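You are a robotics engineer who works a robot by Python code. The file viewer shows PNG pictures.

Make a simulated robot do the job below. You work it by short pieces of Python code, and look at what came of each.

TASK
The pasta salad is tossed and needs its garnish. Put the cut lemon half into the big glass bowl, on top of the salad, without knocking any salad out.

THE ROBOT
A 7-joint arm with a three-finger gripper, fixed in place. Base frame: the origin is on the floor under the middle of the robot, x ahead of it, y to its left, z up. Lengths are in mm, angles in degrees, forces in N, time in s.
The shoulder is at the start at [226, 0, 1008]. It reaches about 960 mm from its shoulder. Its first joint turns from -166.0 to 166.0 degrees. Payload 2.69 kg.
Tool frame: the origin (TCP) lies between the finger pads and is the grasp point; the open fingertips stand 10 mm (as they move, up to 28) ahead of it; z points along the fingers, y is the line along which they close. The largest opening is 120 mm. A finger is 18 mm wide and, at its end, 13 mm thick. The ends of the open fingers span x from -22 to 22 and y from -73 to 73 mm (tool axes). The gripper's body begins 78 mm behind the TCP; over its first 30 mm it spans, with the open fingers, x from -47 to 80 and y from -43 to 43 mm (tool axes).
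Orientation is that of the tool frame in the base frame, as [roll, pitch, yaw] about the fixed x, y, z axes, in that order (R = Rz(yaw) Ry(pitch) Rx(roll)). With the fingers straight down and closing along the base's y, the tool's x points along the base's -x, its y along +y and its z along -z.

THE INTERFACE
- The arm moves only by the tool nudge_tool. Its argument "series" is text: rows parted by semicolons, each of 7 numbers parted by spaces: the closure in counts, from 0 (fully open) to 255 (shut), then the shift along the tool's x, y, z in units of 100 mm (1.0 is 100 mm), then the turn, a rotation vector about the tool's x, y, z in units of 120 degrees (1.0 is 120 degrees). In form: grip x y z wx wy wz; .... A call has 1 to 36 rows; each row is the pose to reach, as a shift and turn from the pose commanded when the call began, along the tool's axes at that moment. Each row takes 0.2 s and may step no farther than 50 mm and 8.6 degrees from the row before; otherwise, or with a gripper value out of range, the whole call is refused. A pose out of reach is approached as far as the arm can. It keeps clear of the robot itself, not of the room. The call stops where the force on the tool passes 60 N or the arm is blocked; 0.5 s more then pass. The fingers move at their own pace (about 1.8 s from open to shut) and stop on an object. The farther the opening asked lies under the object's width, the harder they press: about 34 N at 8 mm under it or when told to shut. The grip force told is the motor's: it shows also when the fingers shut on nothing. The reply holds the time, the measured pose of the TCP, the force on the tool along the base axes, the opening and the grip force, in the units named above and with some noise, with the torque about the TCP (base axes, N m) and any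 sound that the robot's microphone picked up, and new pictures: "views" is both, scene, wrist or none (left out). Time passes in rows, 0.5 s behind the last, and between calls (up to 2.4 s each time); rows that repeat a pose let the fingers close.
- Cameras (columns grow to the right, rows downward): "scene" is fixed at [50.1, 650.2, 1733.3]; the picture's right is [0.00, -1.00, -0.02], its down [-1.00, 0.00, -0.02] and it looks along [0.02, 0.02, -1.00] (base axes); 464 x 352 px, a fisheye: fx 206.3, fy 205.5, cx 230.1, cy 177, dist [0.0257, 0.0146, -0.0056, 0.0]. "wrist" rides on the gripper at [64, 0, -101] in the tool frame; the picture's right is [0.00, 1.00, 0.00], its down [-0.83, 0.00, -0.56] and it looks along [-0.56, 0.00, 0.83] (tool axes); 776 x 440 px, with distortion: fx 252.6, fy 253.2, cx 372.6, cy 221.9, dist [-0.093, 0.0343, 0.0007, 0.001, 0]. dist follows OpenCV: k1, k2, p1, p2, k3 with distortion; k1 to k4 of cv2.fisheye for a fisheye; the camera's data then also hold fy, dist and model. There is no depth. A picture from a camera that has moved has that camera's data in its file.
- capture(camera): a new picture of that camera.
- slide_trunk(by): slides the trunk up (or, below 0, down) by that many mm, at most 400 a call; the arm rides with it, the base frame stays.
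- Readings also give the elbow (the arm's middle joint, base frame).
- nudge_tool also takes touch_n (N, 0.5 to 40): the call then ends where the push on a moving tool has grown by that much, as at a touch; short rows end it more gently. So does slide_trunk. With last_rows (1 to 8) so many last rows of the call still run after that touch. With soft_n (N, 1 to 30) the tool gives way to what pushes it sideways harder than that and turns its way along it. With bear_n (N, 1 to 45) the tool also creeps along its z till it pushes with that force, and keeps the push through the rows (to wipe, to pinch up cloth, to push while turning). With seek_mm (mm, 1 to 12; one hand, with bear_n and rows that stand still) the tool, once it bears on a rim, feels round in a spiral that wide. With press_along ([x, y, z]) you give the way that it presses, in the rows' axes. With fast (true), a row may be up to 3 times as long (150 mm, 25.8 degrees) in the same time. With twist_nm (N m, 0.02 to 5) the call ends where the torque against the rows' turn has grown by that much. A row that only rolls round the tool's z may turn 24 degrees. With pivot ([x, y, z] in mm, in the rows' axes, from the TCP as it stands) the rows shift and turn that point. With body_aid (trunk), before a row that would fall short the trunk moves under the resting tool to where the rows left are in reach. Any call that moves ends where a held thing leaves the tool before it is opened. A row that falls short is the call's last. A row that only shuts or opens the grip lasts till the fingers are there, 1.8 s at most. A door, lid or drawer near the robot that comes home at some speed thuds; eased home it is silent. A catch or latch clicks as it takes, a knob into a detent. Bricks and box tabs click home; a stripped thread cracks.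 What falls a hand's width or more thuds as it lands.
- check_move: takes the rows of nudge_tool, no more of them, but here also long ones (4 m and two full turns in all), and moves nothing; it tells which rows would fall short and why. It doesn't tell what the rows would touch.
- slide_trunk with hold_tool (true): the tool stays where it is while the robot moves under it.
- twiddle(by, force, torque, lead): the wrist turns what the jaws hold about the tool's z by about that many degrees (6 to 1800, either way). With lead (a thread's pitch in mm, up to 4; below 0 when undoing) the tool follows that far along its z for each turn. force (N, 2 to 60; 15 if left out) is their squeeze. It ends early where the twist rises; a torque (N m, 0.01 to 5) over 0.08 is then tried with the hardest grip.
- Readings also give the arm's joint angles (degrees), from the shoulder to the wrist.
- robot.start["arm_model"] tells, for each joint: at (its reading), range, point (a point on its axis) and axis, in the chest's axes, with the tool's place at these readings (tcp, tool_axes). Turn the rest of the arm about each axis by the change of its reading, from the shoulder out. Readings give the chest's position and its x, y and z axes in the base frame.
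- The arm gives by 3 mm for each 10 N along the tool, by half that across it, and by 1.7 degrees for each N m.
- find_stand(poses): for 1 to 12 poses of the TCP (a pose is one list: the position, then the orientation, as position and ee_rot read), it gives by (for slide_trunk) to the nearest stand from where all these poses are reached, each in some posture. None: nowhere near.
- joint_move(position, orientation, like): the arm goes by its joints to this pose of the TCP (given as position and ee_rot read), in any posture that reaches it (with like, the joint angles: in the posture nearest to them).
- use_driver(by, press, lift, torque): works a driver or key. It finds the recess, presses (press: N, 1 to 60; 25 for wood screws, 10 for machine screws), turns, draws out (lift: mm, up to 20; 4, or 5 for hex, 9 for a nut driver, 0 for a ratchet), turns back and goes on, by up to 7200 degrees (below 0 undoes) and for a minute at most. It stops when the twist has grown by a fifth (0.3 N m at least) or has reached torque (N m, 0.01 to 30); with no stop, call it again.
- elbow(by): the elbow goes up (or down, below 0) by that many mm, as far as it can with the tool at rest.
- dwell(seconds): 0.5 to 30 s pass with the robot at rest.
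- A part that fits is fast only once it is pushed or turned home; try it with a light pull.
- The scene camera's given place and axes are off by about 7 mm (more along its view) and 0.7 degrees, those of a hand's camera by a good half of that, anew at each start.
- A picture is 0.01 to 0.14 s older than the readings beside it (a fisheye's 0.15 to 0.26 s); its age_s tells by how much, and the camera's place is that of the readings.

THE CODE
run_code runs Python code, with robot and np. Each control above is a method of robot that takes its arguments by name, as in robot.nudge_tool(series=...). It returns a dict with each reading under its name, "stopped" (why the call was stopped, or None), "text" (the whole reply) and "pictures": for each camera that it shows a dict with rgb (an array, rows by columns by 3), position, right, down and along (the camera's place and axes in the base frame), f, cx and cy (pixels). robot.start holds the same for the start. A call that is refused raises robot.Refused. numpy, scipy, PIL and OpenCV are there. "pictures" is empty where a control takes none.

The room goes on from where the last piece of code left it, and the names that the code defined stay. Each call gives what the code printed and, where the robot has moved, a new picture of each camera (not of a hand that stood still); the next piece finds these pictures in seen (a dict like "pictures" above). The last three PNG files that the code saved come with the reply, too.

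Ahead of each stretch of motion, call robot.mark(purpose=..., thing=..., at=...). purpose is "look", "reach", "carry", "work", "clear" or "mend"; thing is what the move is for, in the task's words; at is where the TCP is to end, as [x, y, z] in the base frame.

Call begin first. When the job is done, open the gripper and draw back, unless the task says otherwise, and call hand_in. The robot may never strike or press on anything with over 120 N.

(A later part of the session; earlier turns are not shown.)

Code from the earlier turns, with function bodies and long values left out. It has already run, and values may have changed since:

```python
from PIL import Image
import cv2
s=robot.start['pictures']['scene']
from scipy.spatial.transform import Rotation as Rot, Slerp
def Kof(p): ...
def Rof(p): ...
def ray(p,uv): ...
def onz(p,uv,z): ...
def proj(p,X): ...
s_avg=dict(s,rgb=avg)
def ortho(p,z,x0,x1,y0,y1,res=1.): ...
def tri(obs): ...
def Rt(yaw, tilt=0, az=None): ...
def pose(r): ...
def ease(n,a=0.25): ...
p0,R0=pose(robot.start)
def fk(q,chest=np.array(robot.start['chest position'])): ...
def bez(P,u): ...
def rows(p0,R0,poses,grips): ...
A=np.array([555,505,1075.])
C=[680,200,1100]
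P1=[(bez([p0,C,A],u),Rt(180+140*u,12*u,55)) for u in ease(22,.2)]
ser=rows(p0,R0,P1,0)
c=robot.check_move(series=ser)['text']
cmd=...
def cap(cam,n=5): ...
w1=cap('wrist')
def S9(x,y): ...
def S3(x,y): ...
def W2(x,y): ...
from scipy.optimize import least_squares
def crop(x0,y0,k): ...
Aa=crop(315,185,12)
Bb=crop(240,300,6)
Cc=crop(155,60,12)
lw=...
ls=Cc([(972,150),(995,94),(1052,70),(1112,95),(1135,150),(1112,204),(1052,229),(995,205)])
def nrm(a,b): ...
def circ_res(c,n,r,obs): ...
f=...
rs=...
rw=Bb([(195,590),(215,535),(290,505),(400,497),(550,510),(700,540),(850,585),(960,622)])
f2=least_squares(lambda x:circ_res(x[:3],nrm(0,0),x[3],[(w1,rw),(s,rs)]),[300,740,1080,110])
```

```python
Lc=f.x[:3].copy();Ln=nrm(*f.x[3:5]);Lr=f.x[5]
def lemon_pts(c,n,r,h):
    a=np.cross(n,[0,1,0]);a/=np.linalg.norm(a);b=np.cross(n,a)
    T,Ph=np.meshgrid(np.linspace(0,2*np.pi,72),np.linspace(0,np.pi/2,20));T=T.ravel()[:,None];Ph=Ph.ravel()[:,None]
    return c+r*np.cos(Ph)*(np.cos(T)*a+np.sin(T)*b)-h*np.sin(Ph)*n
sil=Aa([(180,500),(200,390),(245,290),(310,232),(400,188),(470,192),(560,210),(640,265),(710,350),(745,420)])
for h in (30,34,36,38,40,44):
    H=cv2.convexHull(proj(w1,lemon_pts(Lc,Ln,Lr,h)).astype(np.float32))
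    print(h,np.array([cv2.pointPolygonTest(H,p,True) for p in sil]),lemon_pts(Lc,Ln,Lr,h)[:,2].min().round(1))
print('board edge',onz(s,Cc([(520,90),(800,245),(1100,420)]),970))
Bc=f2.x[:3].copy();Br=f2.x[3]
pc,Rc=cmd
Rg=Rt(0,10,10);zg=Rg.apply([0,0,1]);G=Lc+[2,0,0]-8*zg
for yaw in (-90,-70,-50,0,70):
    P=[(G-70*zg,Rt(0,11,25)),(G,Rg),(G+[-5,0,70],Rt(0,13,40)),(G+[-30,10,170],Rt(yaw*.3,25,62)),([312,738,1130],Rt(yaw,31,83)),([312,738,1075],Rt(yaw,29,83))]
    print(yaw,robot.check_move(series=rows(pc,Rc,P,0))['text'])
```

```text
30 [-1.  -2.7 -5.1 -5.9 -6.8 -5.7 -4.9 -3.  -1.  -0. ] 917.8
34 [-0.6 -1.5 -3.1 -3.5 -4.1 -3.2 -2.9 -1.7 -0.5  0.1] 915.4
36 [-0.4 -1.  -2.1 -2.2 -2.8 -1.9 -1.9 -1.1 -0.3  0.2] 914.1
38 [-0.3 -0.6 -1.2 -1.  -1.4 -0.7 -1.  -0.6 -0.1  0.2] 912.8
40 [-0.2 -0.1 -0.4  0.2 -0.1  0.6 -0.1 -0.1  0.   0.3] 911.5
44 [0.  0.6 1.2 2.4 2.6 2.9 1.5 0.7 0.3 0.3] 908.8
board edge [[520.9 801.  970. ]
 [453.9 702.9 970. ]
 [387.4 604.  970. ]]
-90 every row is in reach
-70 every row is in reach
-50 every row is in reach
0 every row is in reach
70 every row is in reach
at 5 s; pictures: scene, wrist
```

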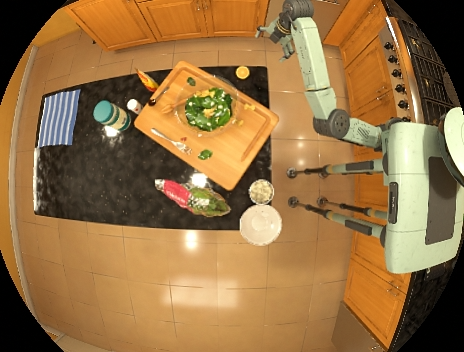

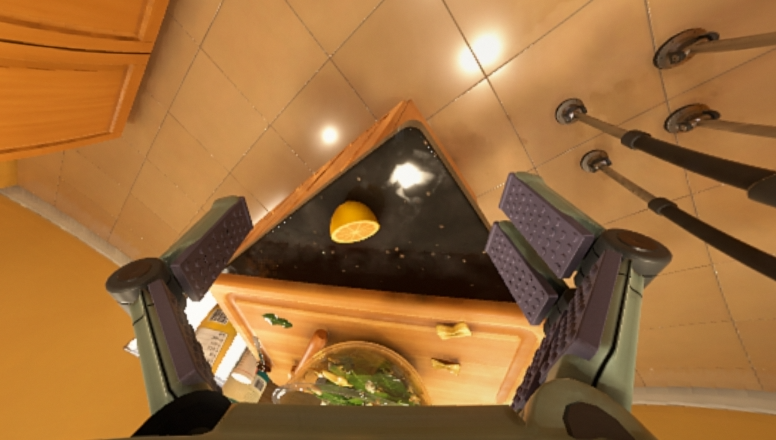

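```python
def path(ctrl,Ra,Rb,n,a=.25):
    sl=Slerp([0,1],Rot.concatenate([Ra,Rb]))
    return [(bez(ctrl,u),sl(min(1,u))) for u in ease(n,a)]
Rg=Rt(1,10,1);zg=Rg.apply([0,0,1]);G=Lc+[1,0,0]-6*zg
PG=G-55*zg
P=path([pc,[515,595,1055],PG],Rc,Rg,9)
ser=rows(pc,Rc,P,np.linspace(10,68,len(P)))
c=robot.check_move(series=ser)['text'];print(c)
if c.startswith('every row'):
    robot.mark(purpose='reach',thing='cut lemon half',at=PG.round(1).tolist())
    r=robot.nudge_tool(series=ser);print(r['text'])
    cmd=P[-1]
    w2=cap('wrist')
    im=cv2.resize(w2['rgb'],None,fx=2,fy=2,interpolation=cv2.INTER_CUBIC)
    H=cv2.convexHull(((proj(w2,lemon_pts(Lc,Ln,Lr,40))+.5)*2).astype(np.int32));cv2.polylines(im,[H],True,(0,255,255),1)
    Image.fromarray(im).save('w2.png')
```

```text
every row is in reach
time_s: 7.2
position: [492.3, 612.4, 1006.8]
ee_rot: [-179.7, -10.3, 0.9]
force: [0.5, 0.2, 0.1]
moment: [-0.01, -0.02, 0.01]
finger_gap: 87.6
finger_force: 0.1
joint angles: [-93.0, 104.1, 73.5, 45.5, 83.9, 104.1, 42.5]
elbow: [241.4, 348.9, 1105.2]
joints allow a turn about the tool's z of: [130.0, -210.0]
trunk travel left (down, up): [-585.0, 28.0]
chest position: [125.0, -0.7, 1008.1]
chest axes: [[1.0, 0.0, 0.0], [0.0, 1.0, 0.0], [0.0, 0.0, 1.0]]
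at 7 s; pictures: scene, wrist, w2.png
```

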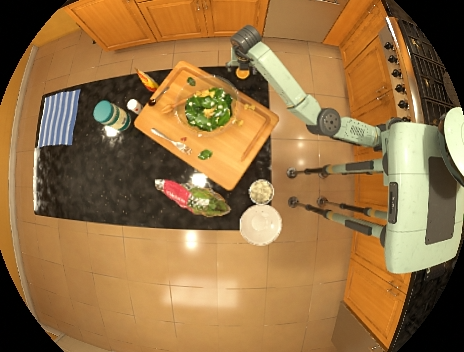

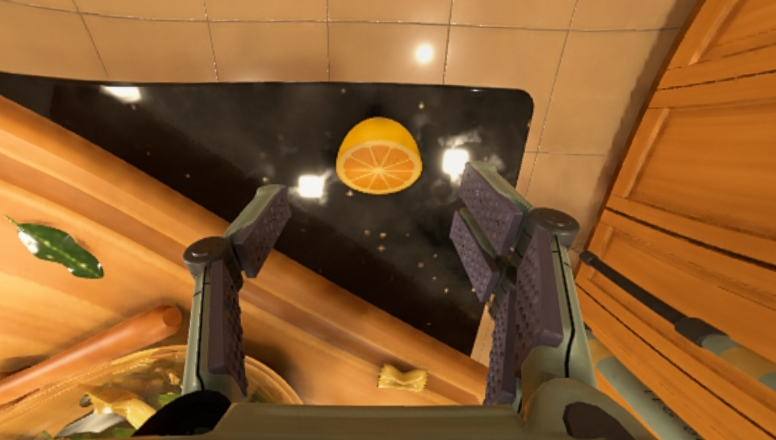

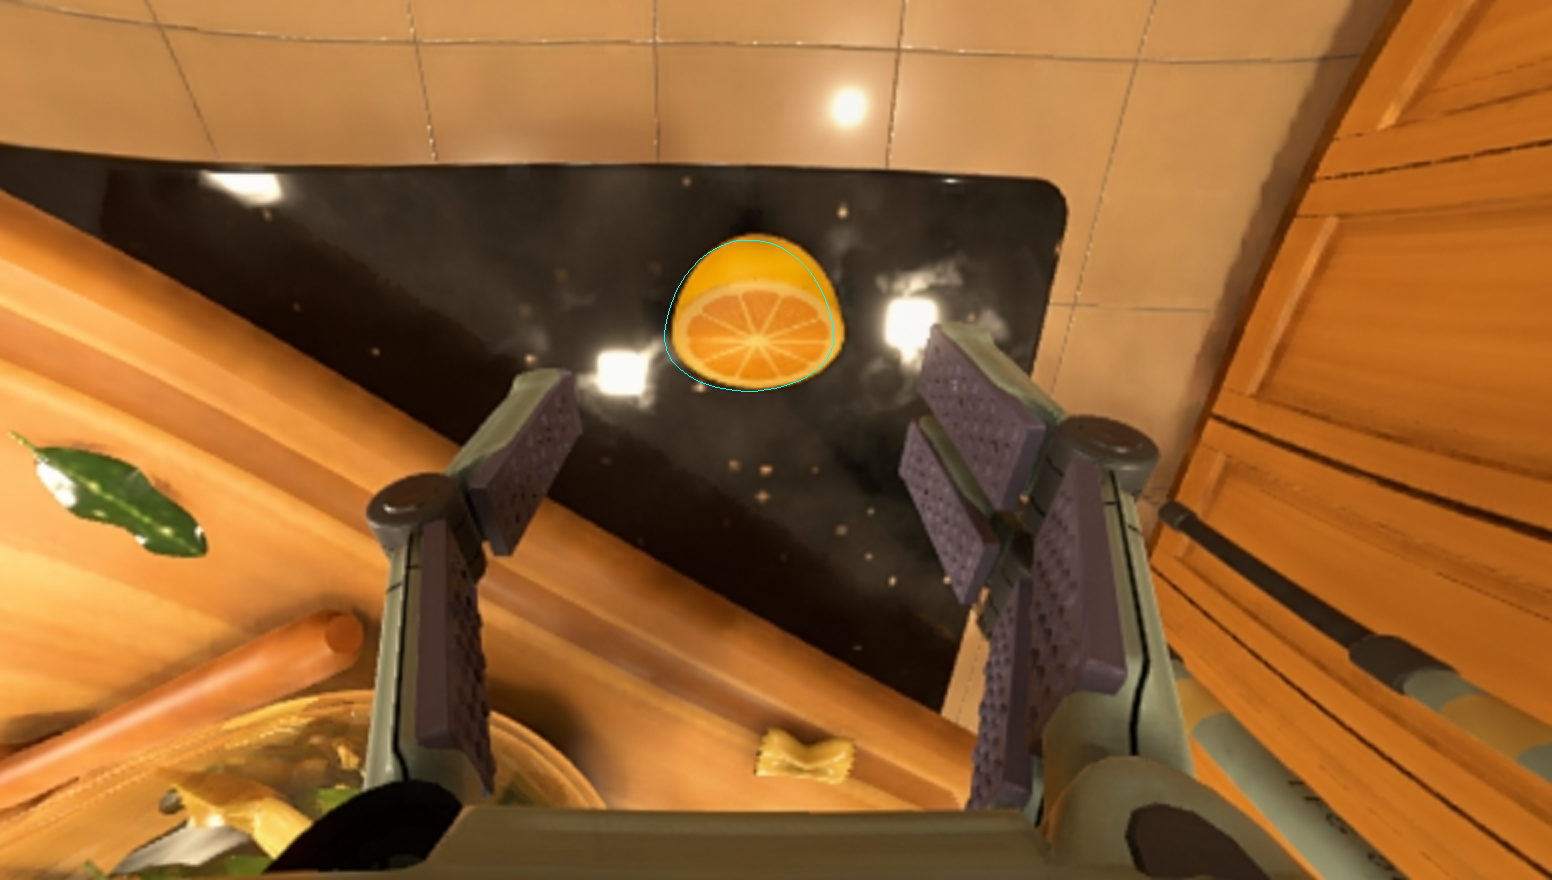

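```python
print('lemon',tri([(w1,Aa([(487,570)])[0]),(w2,W2(757,341))]))
print('speck',tri([(w1,W2(717,358)),(w2,W2(843,211))]))
print('speck2',tri([(w1,W2(794,498)),(w2,W2(766,470))]))
print('pasta',tri([(w1,W2(908,661)),(w2,W2(805,757))]))
print('leaf',tri([(w1,W2(584,651)),(w2,W2(205,552))]))
print('reamer',tri([(w1,Bb([(492,205)])[0]),(w2,W2(343,636))]))
X,_=tri([(w1,Aa([(487,570)])[0]),(w2,W2(757,341))])
d=ray(w2,[W2(672,328),W2(845,331)]);o=w2['position'];E=o+d*(((X-o)@Ln)/(d@Ln))[:,None];print(E,np.linalg.norm(E[0]-E[1]))
# finger tips in tool frame
pm,Rm=pose(r)
for uv,y in [(W2(573,374),-43.8),(W2(582,428),-43.8),(W2(936,325),43.8),(W2(900,470),43.8),(W2(487,488),-43.8),(W2(512,553),-43.8)]:
    d=Rm.inv().apply(ray(w2,uv)[0]);o=Rm.inv().apply(w2['position']-pm);print(o+d*(y-o[1])/d[1])
```

```text
lemon (array([503.1, 610.3, 951. ]), [0.5, 0.5])
speck (array([545. , 579.6, 920.1]), [0.6, 0.6])
speck2 (array([439.1, 603.9, 917.4]), [0.0, 0.0])
pasta (array([329.3, 584.6, 976.2]), [0.7, 0.7])
leaf (array([422.4, 824.2, 966.6]), [0.2, 0.2])
reamer (array([397.7, 765. , 981.3]), [0.9, 0.9])
[[508.3 637.9 956. ]
 [508.3 582.  954.6]] 55.98749069620333
[ 11.9 -43.8   9.7]
[ -3.  -43.8   8.5]
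[23.9 43.8 12. ]
[-21.5  43.8  15.6]
[ 14.9 -43.8 -38.6]
[ -0.4 -43.8 -38.3]
at 7 s; pictures: none, as the robot has not moved
```

```python
pc,Rc=cmd
G=np.array([504,610.6,951.])
P=path([pc,G],Rc,Rg,6,.35)+[(G,Rg)]*3
g=[68,68,68,70,78,90,115,148,148]
robot.mark(purpose='reach',thing='cut lemon half',at=G.tolist())
r=robot.nudge_tool(series=rows(pc,Rc,P,g));print(r['text'])
cmd=P[-1]
w3=cap('wrist');Image.fromarray(w3['rgb']).resize((1552,880),Image.BICUBIC).save('w3.png')
```

```text
time_s: 10.3
position: [504.4, 610.8, 951.2]
ee_rot: [-179.7, -10.2, 0.8]
force: [-0.1, 0.6, 0.4]
mean force: [-0.11, -0.01, 0.13]
moment: [-0.02, -0.04, -0.01]
finger_gap: 52.3
finger_force: 4.2
joint angles: [-94.9, 99.3, 75.0, 52.4, 85.2, 99.7, 39.2]
elbow: [232.1, 355.6, 1076.0]
joints allow a turn about the tool's z of: [130.0, -210.0]
trunk travel left (down, up): [-585.0, 28.0]
chest position: [125.0, -0.7, 1008.1]
chest axes: [[1.0, 0.0, 0.0], [0.0, 1.0, 0.0], [0.0, 0.0, 1.0]]
at 10 s; pictures: scene, wrist, w3.png
```

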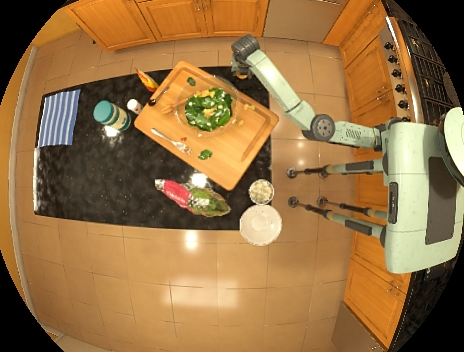

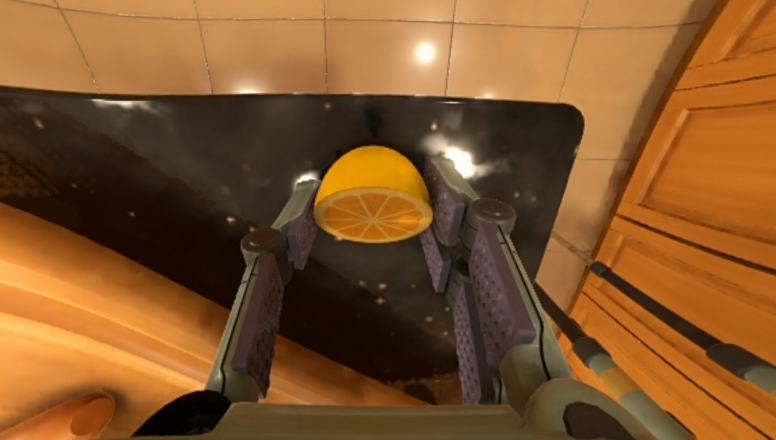

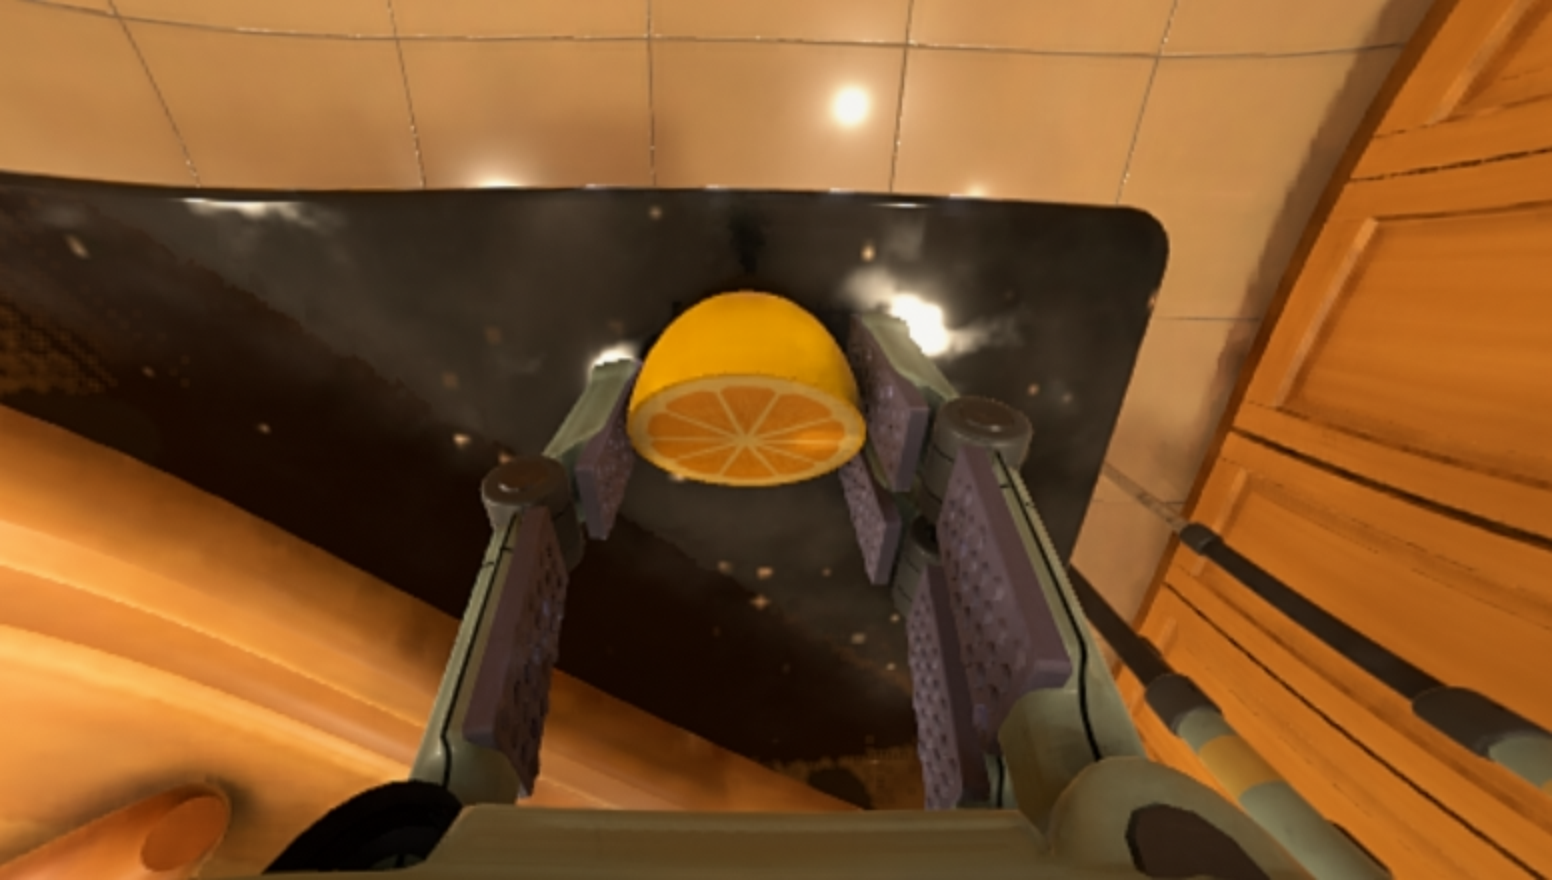

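```python
pc,Rc=cmd
pm,Rm=pose(r)
Lt=Rm.inv().apply(lemon_pts(np.array([503,610.5,950.]),Ln,28,40)-pm)
def box(x0,x1,y0,y1,z0,z1,n=7): return np.array(np.meshgrid(np.linspace(x0,x1,n),np.linspace(y0,y1,n),np.linspace(z0,z1,n))).reshape(3,-1).T
Gp=np.vstack([box(-22,22,-42,42,-30,22),box(-25,25,-62,62,-78,-30),box(-47,80,-45,45,-108,-78),box(-55,100,-55,55,-240,-108)])
def bowl_clear(X,zr=1072):
    rr=np.linalg.norm(X[:,:2]-Bc[:2],axis=1)-120;dz=X[:,2]-zr
    return np.min(np.where((rr<0)&(dz<0),np.maximum(rr,dz),np.hypot(np.maximum(rr,0),np.maximum(dz,0))))
print('salad centre',onz(s,Cc([(640,600)]),1045))
Hp=np.array([318,718,1135.]);Rh=Rt(-65,30,83)
n=18;us=ease(n,.25)
sl=Slerp([0,1],Rot.concatenate([Rc,Rh]))
sm=lambda t:(lambda t:t*t*(3-2*t))(np.clip(t,0,1))
PC=[(bez([pc,[497,606,1100],[470,600,1175],Hp],u),Rt(1-66*sm((u-.08)/.92),10+20*sm((u-.05)/.9),1+82*sm(u/.7))) for u in us]
for p,R in PC:
    wr=p-235*R.apply([0,0,1])
    print(p,round(bowl_clear(R.apply(Lt)+p)),round(bowl_clear(R.apply(Gp)+p)),round(np.linalg.norm(wr-[225,0,1008])))
print(max(np.degrees((a[1].inv()*b[1]).magnitude()) for a,b in zip(PC,PC[1:])))
print(robot.check_move(series=rows(pc,Rc,PC+[([305,735,1100],Rt(-68,29,83)),([305,735,1070],Rt(-68,29,83))],156))['text'])
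print('face normal at release',Rt(-68,29,83).apply(Rm.inv().apply(Ln)).round(2).tolist(), Rt(-68,29,83).apply(Lt)[:,2].min())
```

```text
salad centre [[ 298.1  743.2 1045. ]]
[503.8 610.5 954.7] 91 21 678
[503.2 610.1 965.6] 90 24 680
[502.1 609.6 983.1] 90 25 683
[ 499.9  609.  1006.1] 88 39 685
[ 496.3  608.7 1032.7] 85 49 685
[ 491.2  609.1 1057.4] 81 57 682
[ 484.5  610.7 1079.2] 74 65 677
[ 476.   613.7 1098.1] 66 63 672
[ 465.3  618.4 1114. ] 61 61 668
[ 452.2  625.1 1126.8] 55 51 667
[ 436.4  634.1 1136.4] 47 42 666
[ 417.8  645.8 1142.6] 39 41 666
[ 396.   660.4 1145.5] 34 34 667
[ 371.6  677.7 1144.9] 34 33 671
[ 349.6  693.9 1142. ] 31 30 678
[ 332.5  706.8 1138.5] 27 27 685
[ 321.7  715.2 1135.9] 25 24 689
[ 318.  718. 1135.] 24 23 691
9.519246396411036
every row is in reach
face normal at release [-0.25, -0.02, 0.97] -39.569550317818596
at 10 s; pictures: scene, wrist
```

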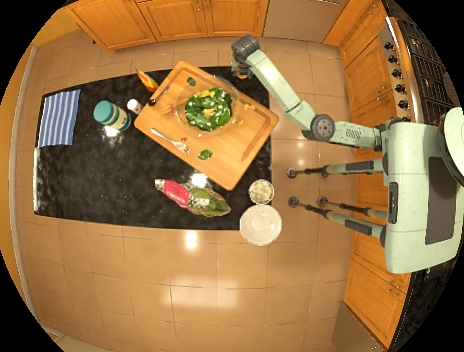

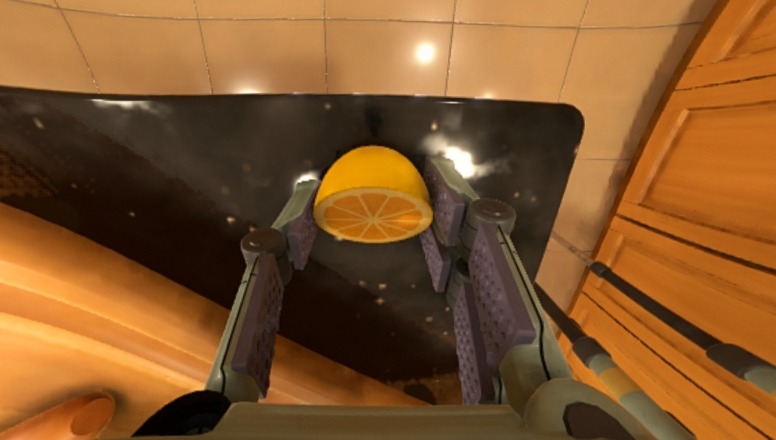

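```python
Hp=np.array([316,718,1143.])
us=ease(22,.25)
PC=[(pc,Rc)]+[(bez([pc,[497,606,1100],[470,600,1185],Hp],u),Rt(1-66*sm((u-.08)/.92),10+20*sm((u-.05)/.9),1+82*sm(u/.7))) for u in us]
print(max(np.degrees((a[1].inv()*b[1]).magnitude()) for a,b in zip(PC,PC[1:])))
ser=rows(pc,Rc,PC,157)
c=robot.check_move(series=ser)['text'];print(c)
if c.startswith('every row'):
    robot.mark(purpose='carry',thing='cut lemon half',at=Hp.tolist())
    r=robot.nudge_tool(series=ser);print(r['text'])
    cmd=PC[-1]
    w4=cap('wrist');Image.fromarray(w4['rgb']).resize((1552,880),Image.BICUBIC).save('w4.png')
    s4=cap('scene');Image.fromarray(s4['rgb']).crop((155,60,255,145)).resize((1200,1020),Image.LANCZOS).save('c4.png')
```

```text
7.81803622173614
every row is in reach
time_s: 15.5
position: [316.0, 719.8, 1141.9]
ee_rot: [-163.1, 25.0, -61.2]
force: [-0.4, 0.2, -0.9]
moment: [-0.03, -0.02, 0.05]
finger_gap: 51.7
finger_force: 17.9
joint angles: [-105.1, 111.4, 64.4, 43.1, 105.3, 95.1, 127.0]
elbow: [173.9, 326.2, 1153.3]
joints allow a turn about the tool's z of: [40.0, -310.0]
trunk travel left (down, up): [-585.0, 28.0]
chest position: [125.0, -0.6, 1007.7]
chest axes: [[1.0, 0.0, 0.0], [0.0, 1.0, -0.0001], [0.0, 0.0001, 1.0]]
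at 16 s; pictures: scene, wrist, w4.png, c4.png
```

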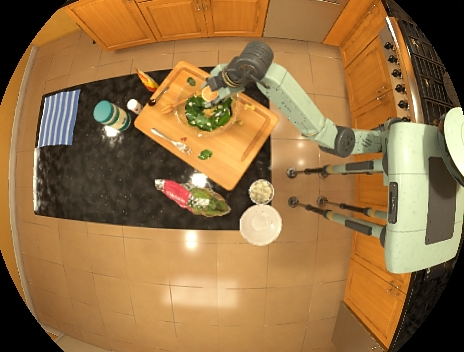

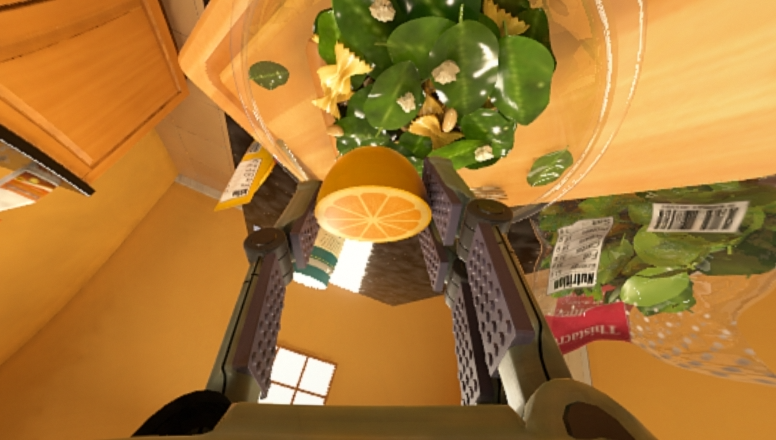

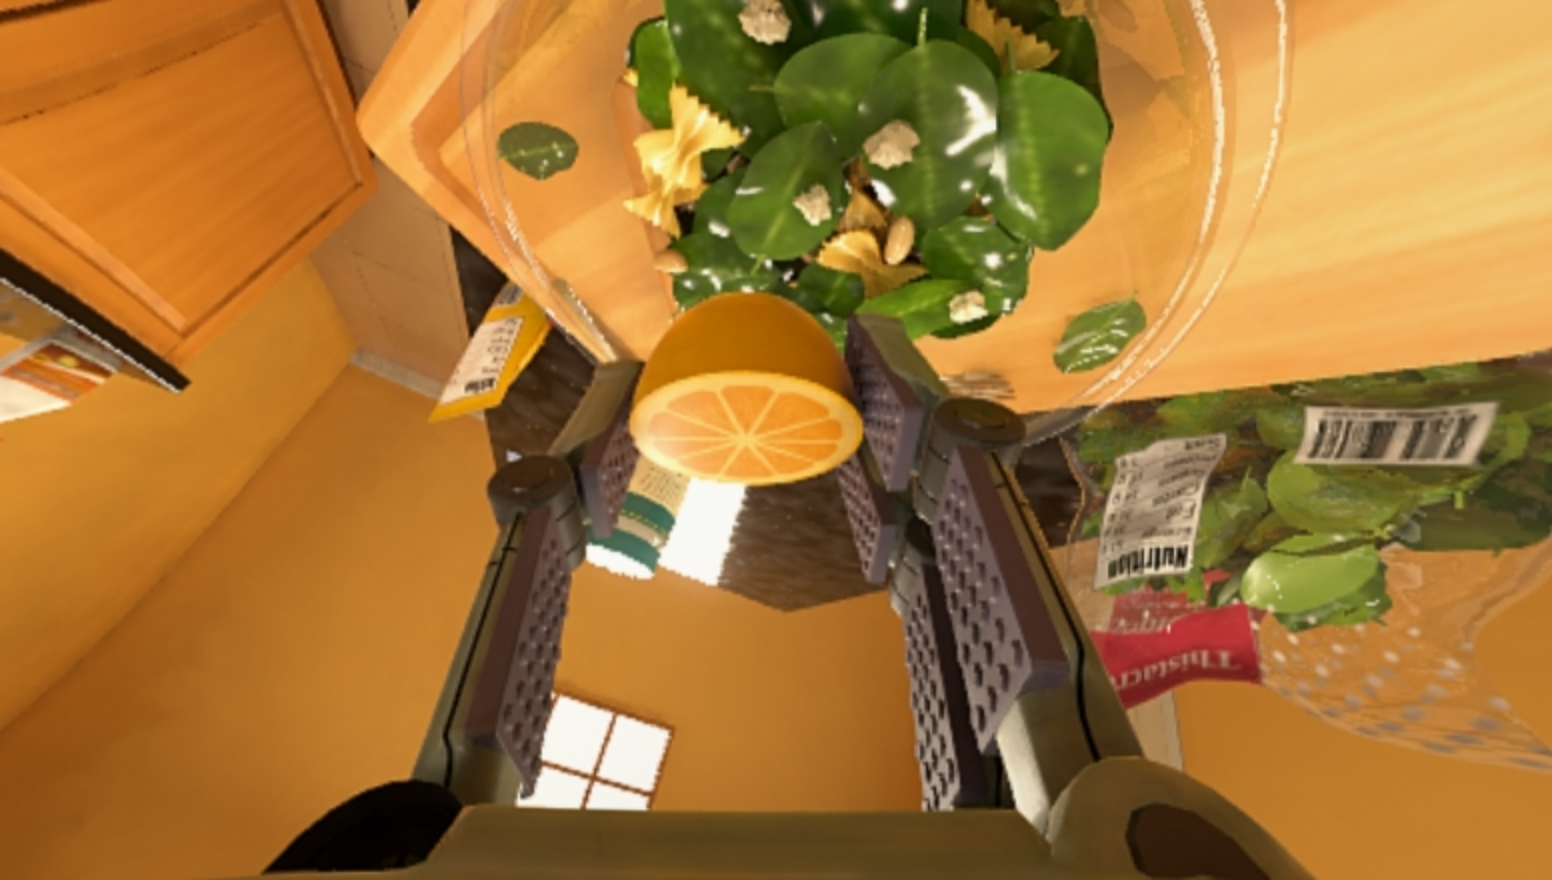

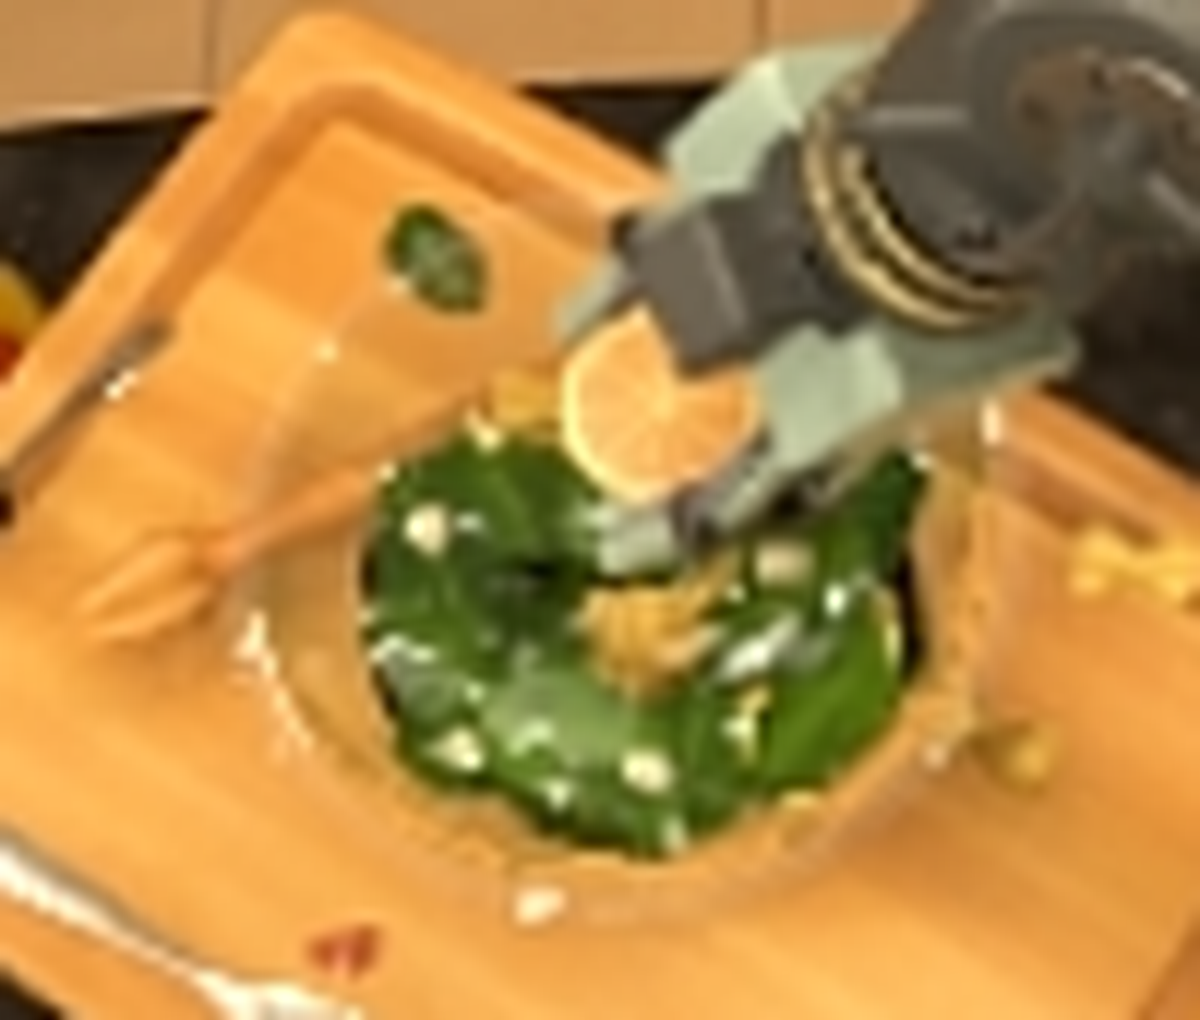

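```python
pm4,Rm4=pose(r)
print('lemon',tri([(s,Cc([(660,402)])[0]),(w4,W2(746,438))]))
for n,a,b in [('feta c',(690,525),(813,205)),('feta r',(783,562),(890,145)),('feta top',(818,420),(765,20)),('feta bot',(647,770),(967,306)),('pasta mid',(625,610),(852,255)),('pasta top',(610,400),(672,160)),('leaf',(436,258),(538,150))]:
    print(n,tri([(s,Cc([a])[0]),(w4,W2(*b))]))
print('feta top w1w4',tri([(w1,Bb([(780,520)])[0]),(w4,W2(765,20))]))
r4=[W2(*p) for p in [(466,20),(461,100),(472,180),(505,255),(1292,30),(1284,150),(1248,260),(1180,355),(1100,415)]]
f3=least_squares(lambda x:circ_res(x[:3],nrm(0,0),x[3],[(w1,rw),(w4,r4)]),[300,740,1080,110]);print(f3.x,f3.fun)
f4=least_squares(lambda x:circ_res(x[:3],nrm(0,0),x[3],[(s,rs),(w4,r4)]),[300,740,1080,110]);print(f4.x,f4.fun)
o=ortho(w4,1040,170,440,610,880,0.3)
o2=ortho(s_avg,1040,170,440,610,880,0.3)
for im in (o,o2):
    for x in range(200,440,50): cv2.line(im,(0,int((440-x)/.3)),(900,int((440-x)/.3)),(255,255,255),1);cv2.putText(im,str(x),(0,int((440-x)/.3)),0,.6,(0,0,255),2)
    for y in range(650,880,50): cv2.line(im,(int((880-y)/.3),0),(int((880-y)/.3),900),(255,255,255),1);cv2.putText(im,str(y),(int((880-y)/.3),20),0,.6,(0,0,255),2)
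Image.fromarray(np.hstack([o,o2])).save('o.png')
```

```text
lemon (array([ 316.6,  725.7, 1142.5]), [1.2, 1.2])
feta c (array([ 319.7,  727.6, 1045.2]), [2.1, 2.1])
feta r (array([ 308.5,  699.5, 1041.4]), [2.9, 2.9])
feta top (array([ 358.4,  690.9, 1032. ]), [2.4, 2.4])
feta bot (array([ 245.5,  738.1, 1038.8]), [3.3, 3.3])
pasta mid (array([ 295.7,  746.3, 1035.6]), [3.6, 3.6])
pasta top (array([ 375. ,  757.7, 1017.2]), [0.8, 0.8])
leaf (array([456.3, 827.4, 967.6]), [0.2, 0.2])
feta top w1w4 (array([ 355.8,  684.4, 1044.5]), [0.5, 0.5])
[ 309.3  739.7 1070.   121.1] [-0.5 -1.4 -1.7 -1.1  0.2  0.9  0.4  1.7 -0.4  0.3  1.8  1.2 -1.9 -1.2
  0.1  1.1  0.5]
[ 307.2  743.  1079.3  114.9] [-0.2 -3.3 -4.3 -5.4 -4.3 -1.1  1.3  1.6  0.8 -1.4 -2.7 -0.5  0.   1.1
  1.2 -0.5  4.8  3.4  2.  -1.9  5.4  4.3  3.   0.5 -3.6]
at 16 s; pictures: o.png
```

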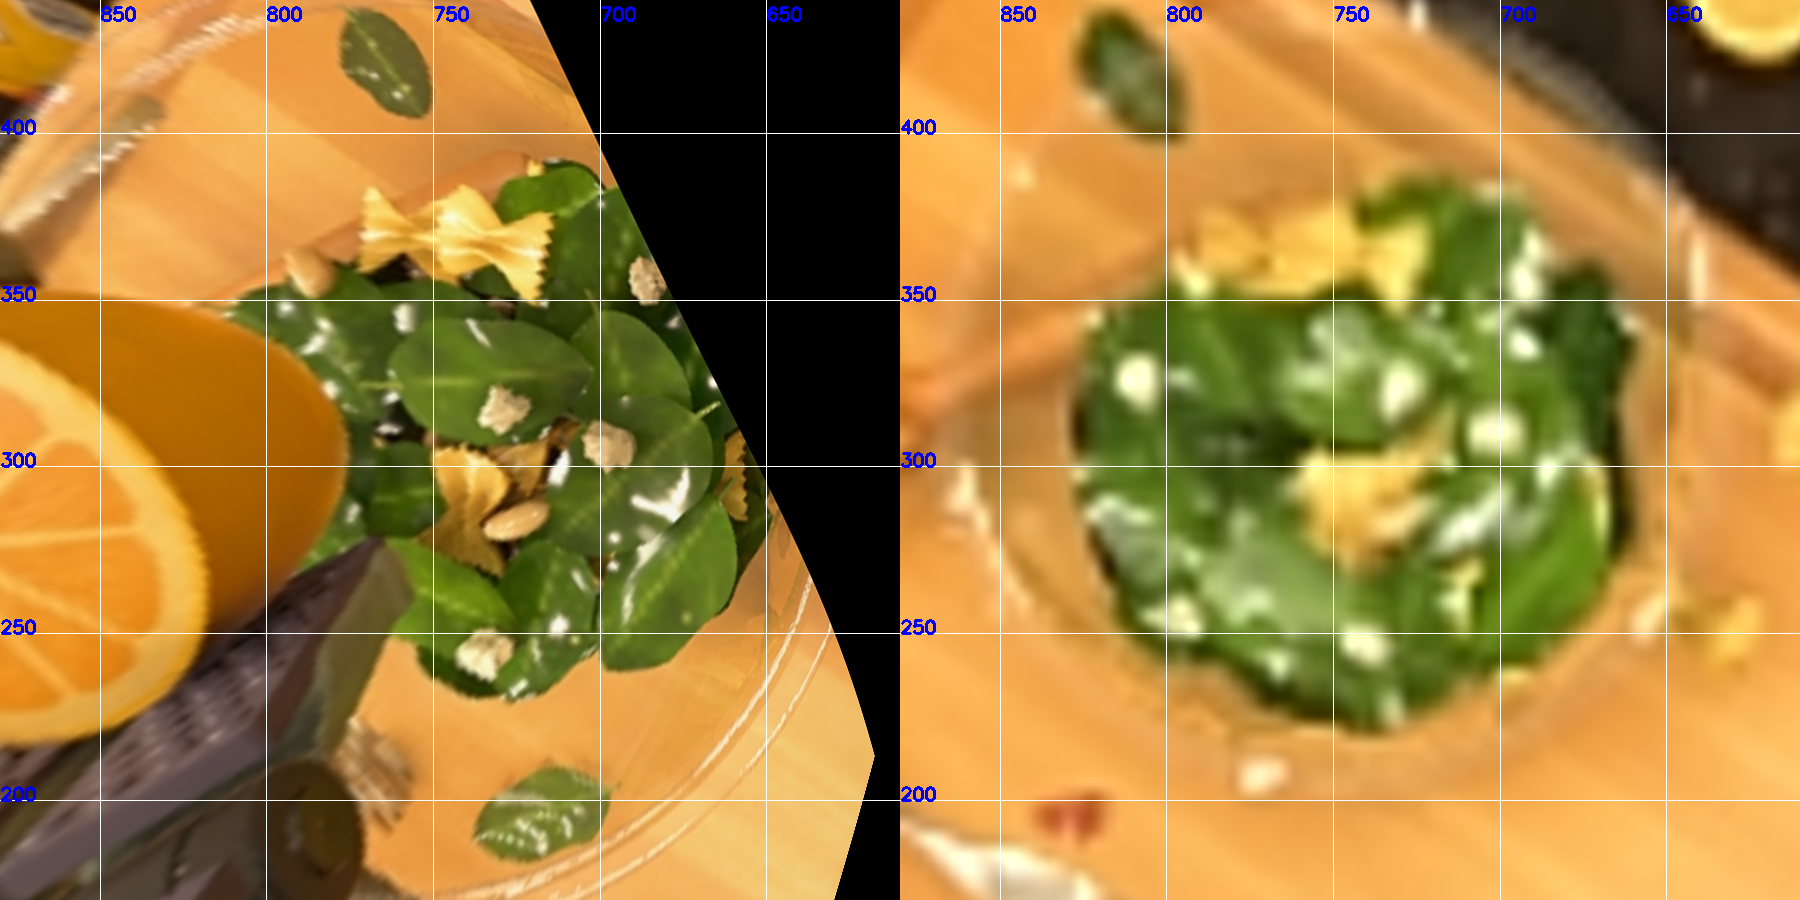

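```python
pc,Rc=cmd
Bc=f3.x[:3].copy()
Rp=Rt(-66,26,83);D=np.array([300,741,1064.]);M=np.array([300.5,740.5,1096.])
P=path([pc,[301,738,1125],M],Rc,Rp,6,.3)
P2=[(M+(D-M)*u,Rp) for u in np.linspace(0,1,12)[1:]]
for p,R in P+P2[3::3]+P2[-1:]: print(p,round(bowl_clear(R.apply(Gp[343*2:])+p)),round(np.linalg.norm(p-235*R.apply([0,0,1])-[225,0,1008])))
c=robot.check_move(series=rows(pc,Rc,P+P2,157))['text'];print(c)
if c.startswith('every row'):
    robot.mark(purpose='carry',thing='cut lemon half',at=[300,741,1076])
    r=robot.nudge_tool(series=rows(pc,Rc,P+P2,157),touch_n=2.0);print(r['text'])
    w5=cap('wrist');Image.fromarray(w5['rgb']).resize((1552,880),Image.BICUBIC).save('w5.png')
    s5=cap('scene');Image.fromarray(s5['rgb']).crop((155,60,255,145)).resize((1200,1020),Image.LANCZOS).save('c5.png')
```

```text
[ 314.1  720.6 1140.6] 92 696
[ 309.1  727.3 1132.8] 85 701
[ 304.6  733.6 1122.2] 76 705
[ 301.8  738.  1110.4] 66 708
[ 300.6  740.1 1099.8] 57 708
[ 300.5  740.5 1096. ] 54 708
[ 300.3  740.7 1084.4] 42 703
[ 300.2  740.8 1075.6] 34 700
[ 300.   741.  1066.9] 25 696
[ 300.  741. 1064.] 22 695
every row is in reach
time_s: 20.6
position: [302.0, 741.4, 1063.6]
ee_rot: [-165.8, 21.9, -62.9]
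force: [0.4, -0.7, -0.5]
moment: [0.01, 0.04, 0.01]
finger_gap: 51.1
finger_force: 18.5
joint angles: [-105.7, 105.4, 67.0, 42.6, 105.5, 92.5, 129.5]
elbow: [165.8, 339.1, 1116.6]
joints allow a turn about the tool's z of: [40.0, -310.0]
trunk travel left (down, up): [-585.0, 28.0]
chest position: [125.0, -0.7, 1007.7]
chest axes: [[1.0, 0.0, 0.0], [0.0, 1.0, 0.0], [0.0, 0.0, 1.0]]
at 21 s; pictures: scene, wrist, w5.png, c5.png
```

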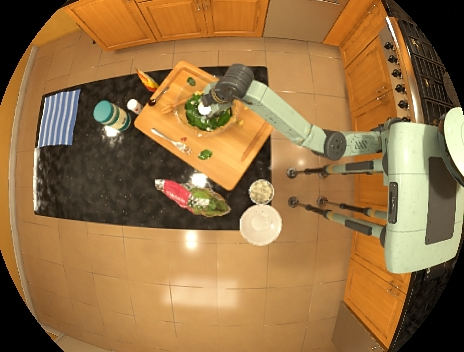

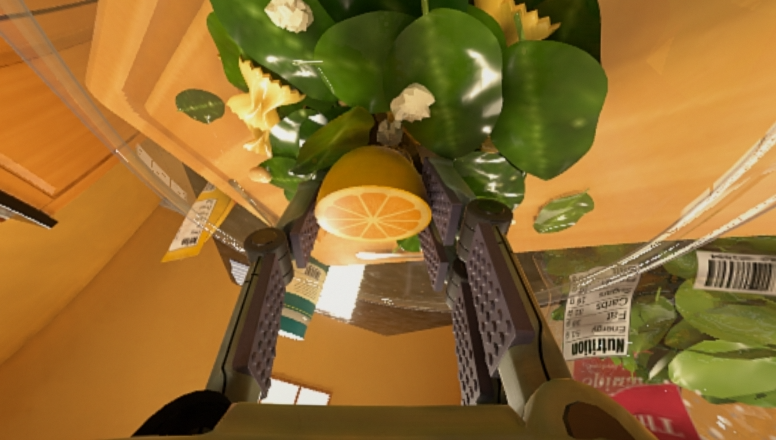

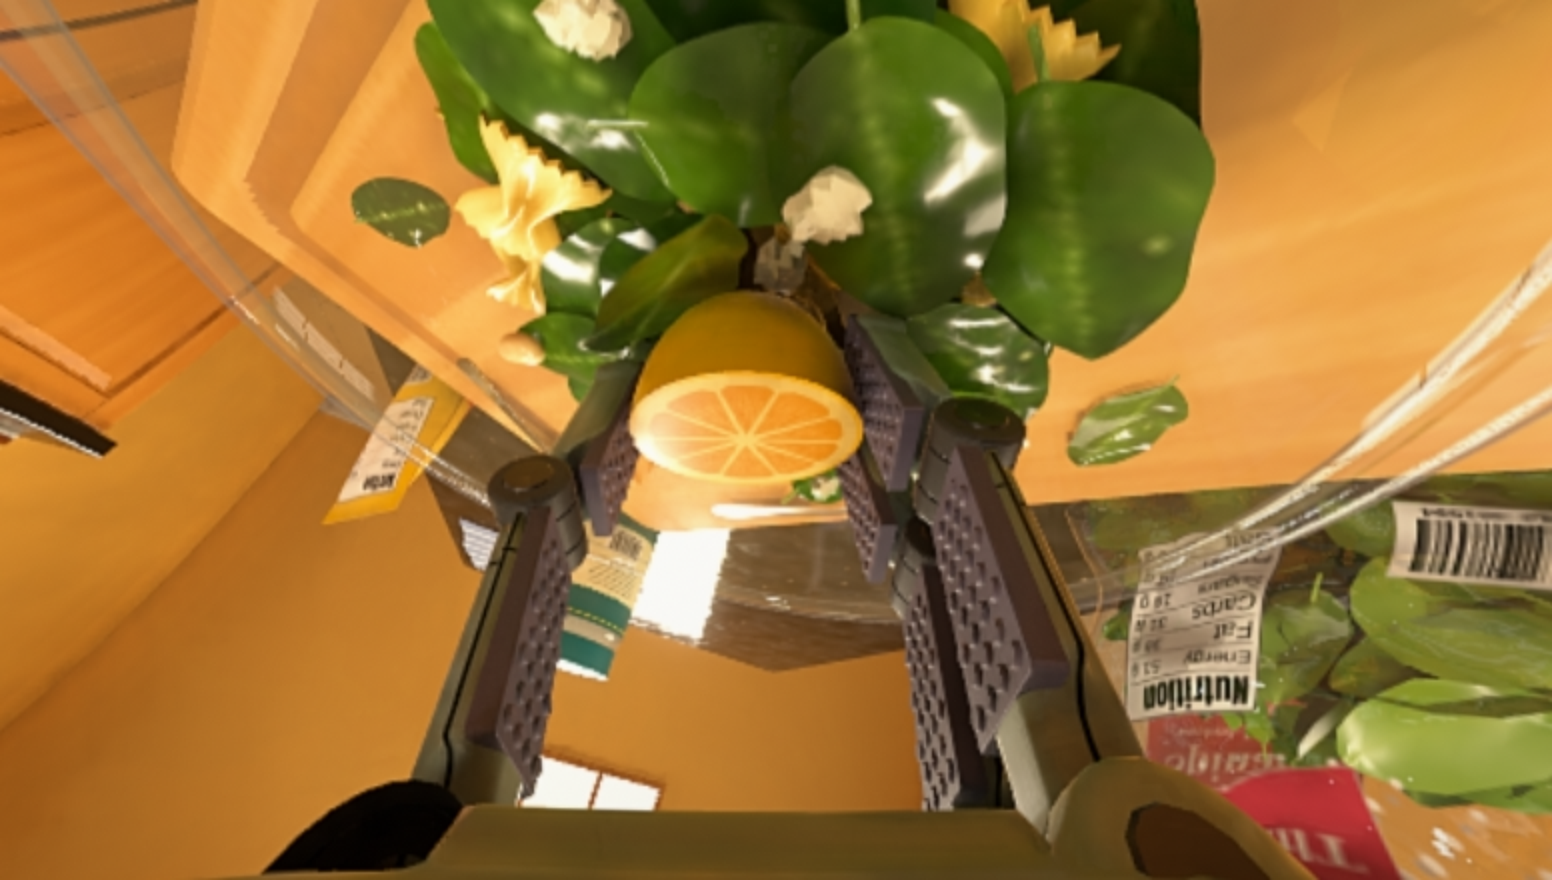

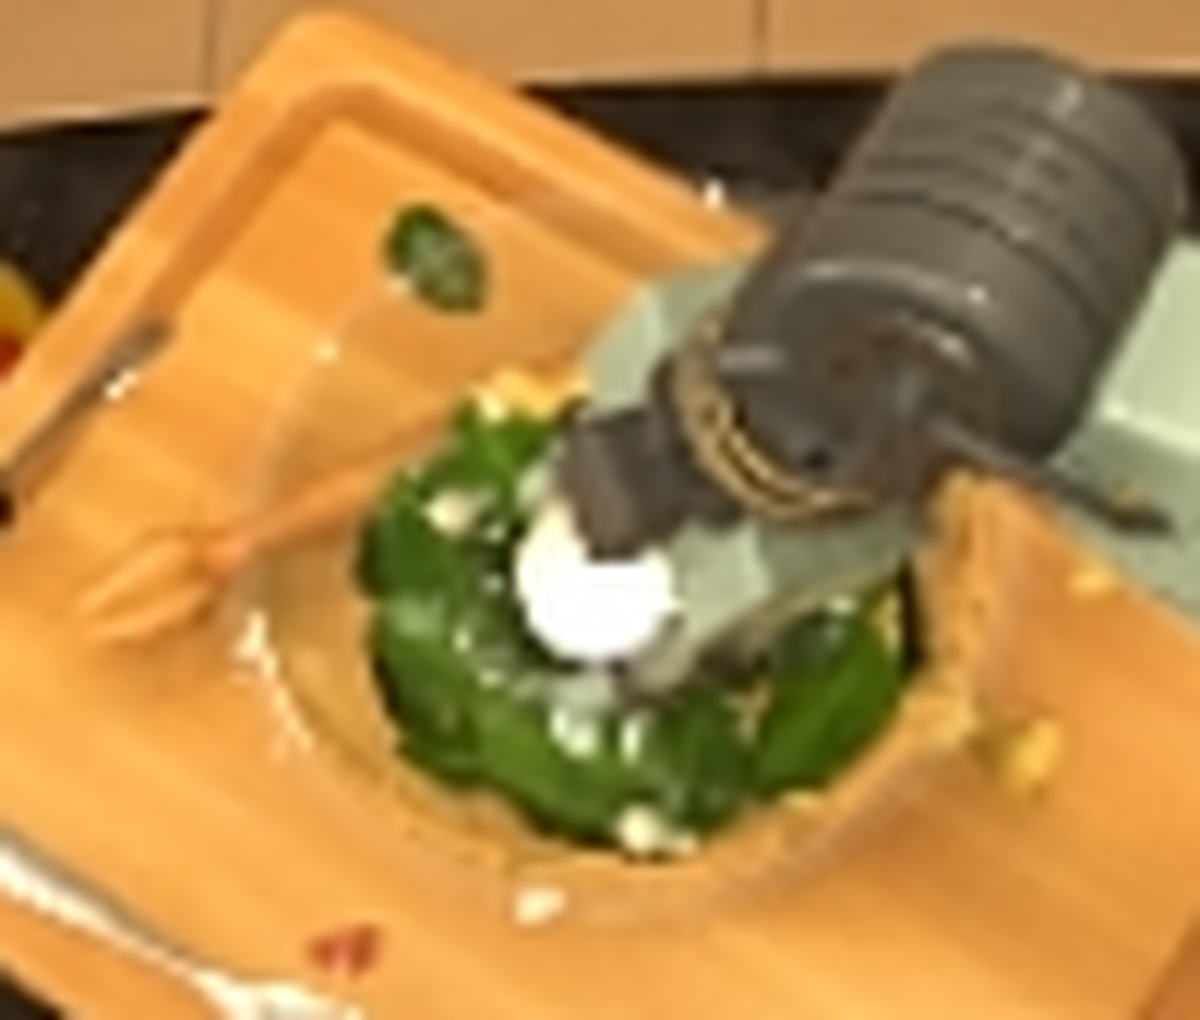

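```python
cmd=P2[-1]
r=robot.dwell(seconds=1.0);print(r['text'])
```

```text
time_s: 23.8
position: [301.9, 741.5, 1063.6]
ee_rot: [-165.8, 21.9, -62.9]
force: [0.8, -0.5, 0.4]
mean force: [-0.05, 0.0, -0.44]
moment: [0.01, 0.0, -0.02]
finger_gap: 51.1
finger_force: 17.9
joint angles: [-105.7, 105.4, 67.0, 42.6, 105.5, 92.4, 129.5]
elbow: [162.7, 337.8, 1116.3]
trunk travel left (down, up): [-585.0, 28.0]
chest position: [125.0, -0.7, 1007.7]
chest axes: [[1.0, 0.0, 0.0], [0.0, 1.0, 0.0], [0.0, 0.0, 1.0]]
at 24 s; pictures: scene, wrist
```

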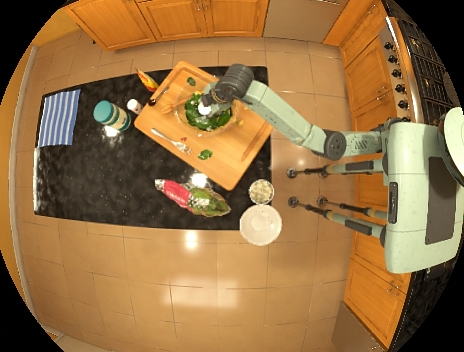

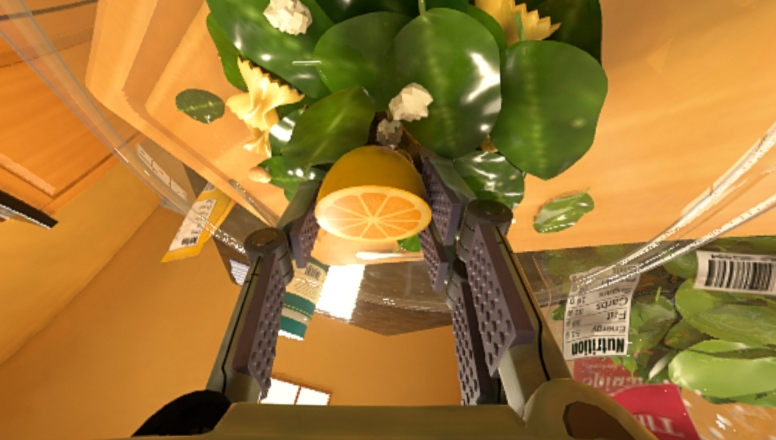

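```python
pc,Rc=cmd
Rp2=Rt(-66,23.5,83);D2=np.array([300,741,1052.])
sl=Slerp([0,1],Rot.concatenate([Rc,Rp2]))
P=[(pc+(D2-pc)*u,sl(u)) for u in np.linspace(0,1,6)[1:]]
for p,R in P: print(p,round(bowl_clear(R.apply(Gp[343*2:])+p)),round(np.linalg.norm(p-235*R.apply([0,0,1])-[225,0,1008])))
c=robot.check_move(series=rows(pc,Rc,P,157))['text'];print(c)
if c.startswith('every row'):
    robot.mark(purpose='carry',thing='cut lemon half',at=D2.tolist())
    r=robot.nudge_tool(series=rows(pc,Rc,P,157),touch_n=0.7);print(r['text'])
    w6=cap('wrist');Image.fromarray(w6['rgb']).resize((1552,880),Image.BICUBIC).save('w6.png')
```

```text
[ 300.   741.  1061.6] 21 696
[ 300.   741.  1059.2] 19 697
[ 300.   741.  1056.8] 18 699
[ 300.   741.  1054.4] 16 700
[ 300.  741. 1052.] 15 701
every row is in reach
time_s: 25.1
position: [300.6, 742.1, 1061.5]
ee_rot: [-166.0, 21.7, -63.4]
force: [-0.3, 0.4, -0.2]
moment: [-0.01, -0.02, -0.03]
finger_gap: 51.1
finger_force: 17.6
joint angles: [-105.7, 105.3, 67.1, 42.4, 105.3, 92.5, 130.0]
elbow: [164.9, 337.4, 1116.9]
joints allow a turn about the tool's z of: [40.0, -310.0]
trunk travel left (down, up): [-585.0, 28.0]
chest position: [125.0, -0.6, 1007.7]
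chest axes: [[1.0, 0.0, 0.0], [0.0, 1.0, -0.0001], [0.0, 0.0001, 1.0]]
stopped in row 3: the force on the tool changed by as much as was asked; the commanded pose now lies on the row's line, as far along as the tool got
at 25 s; pictures: scene, wrist, w6.png
```

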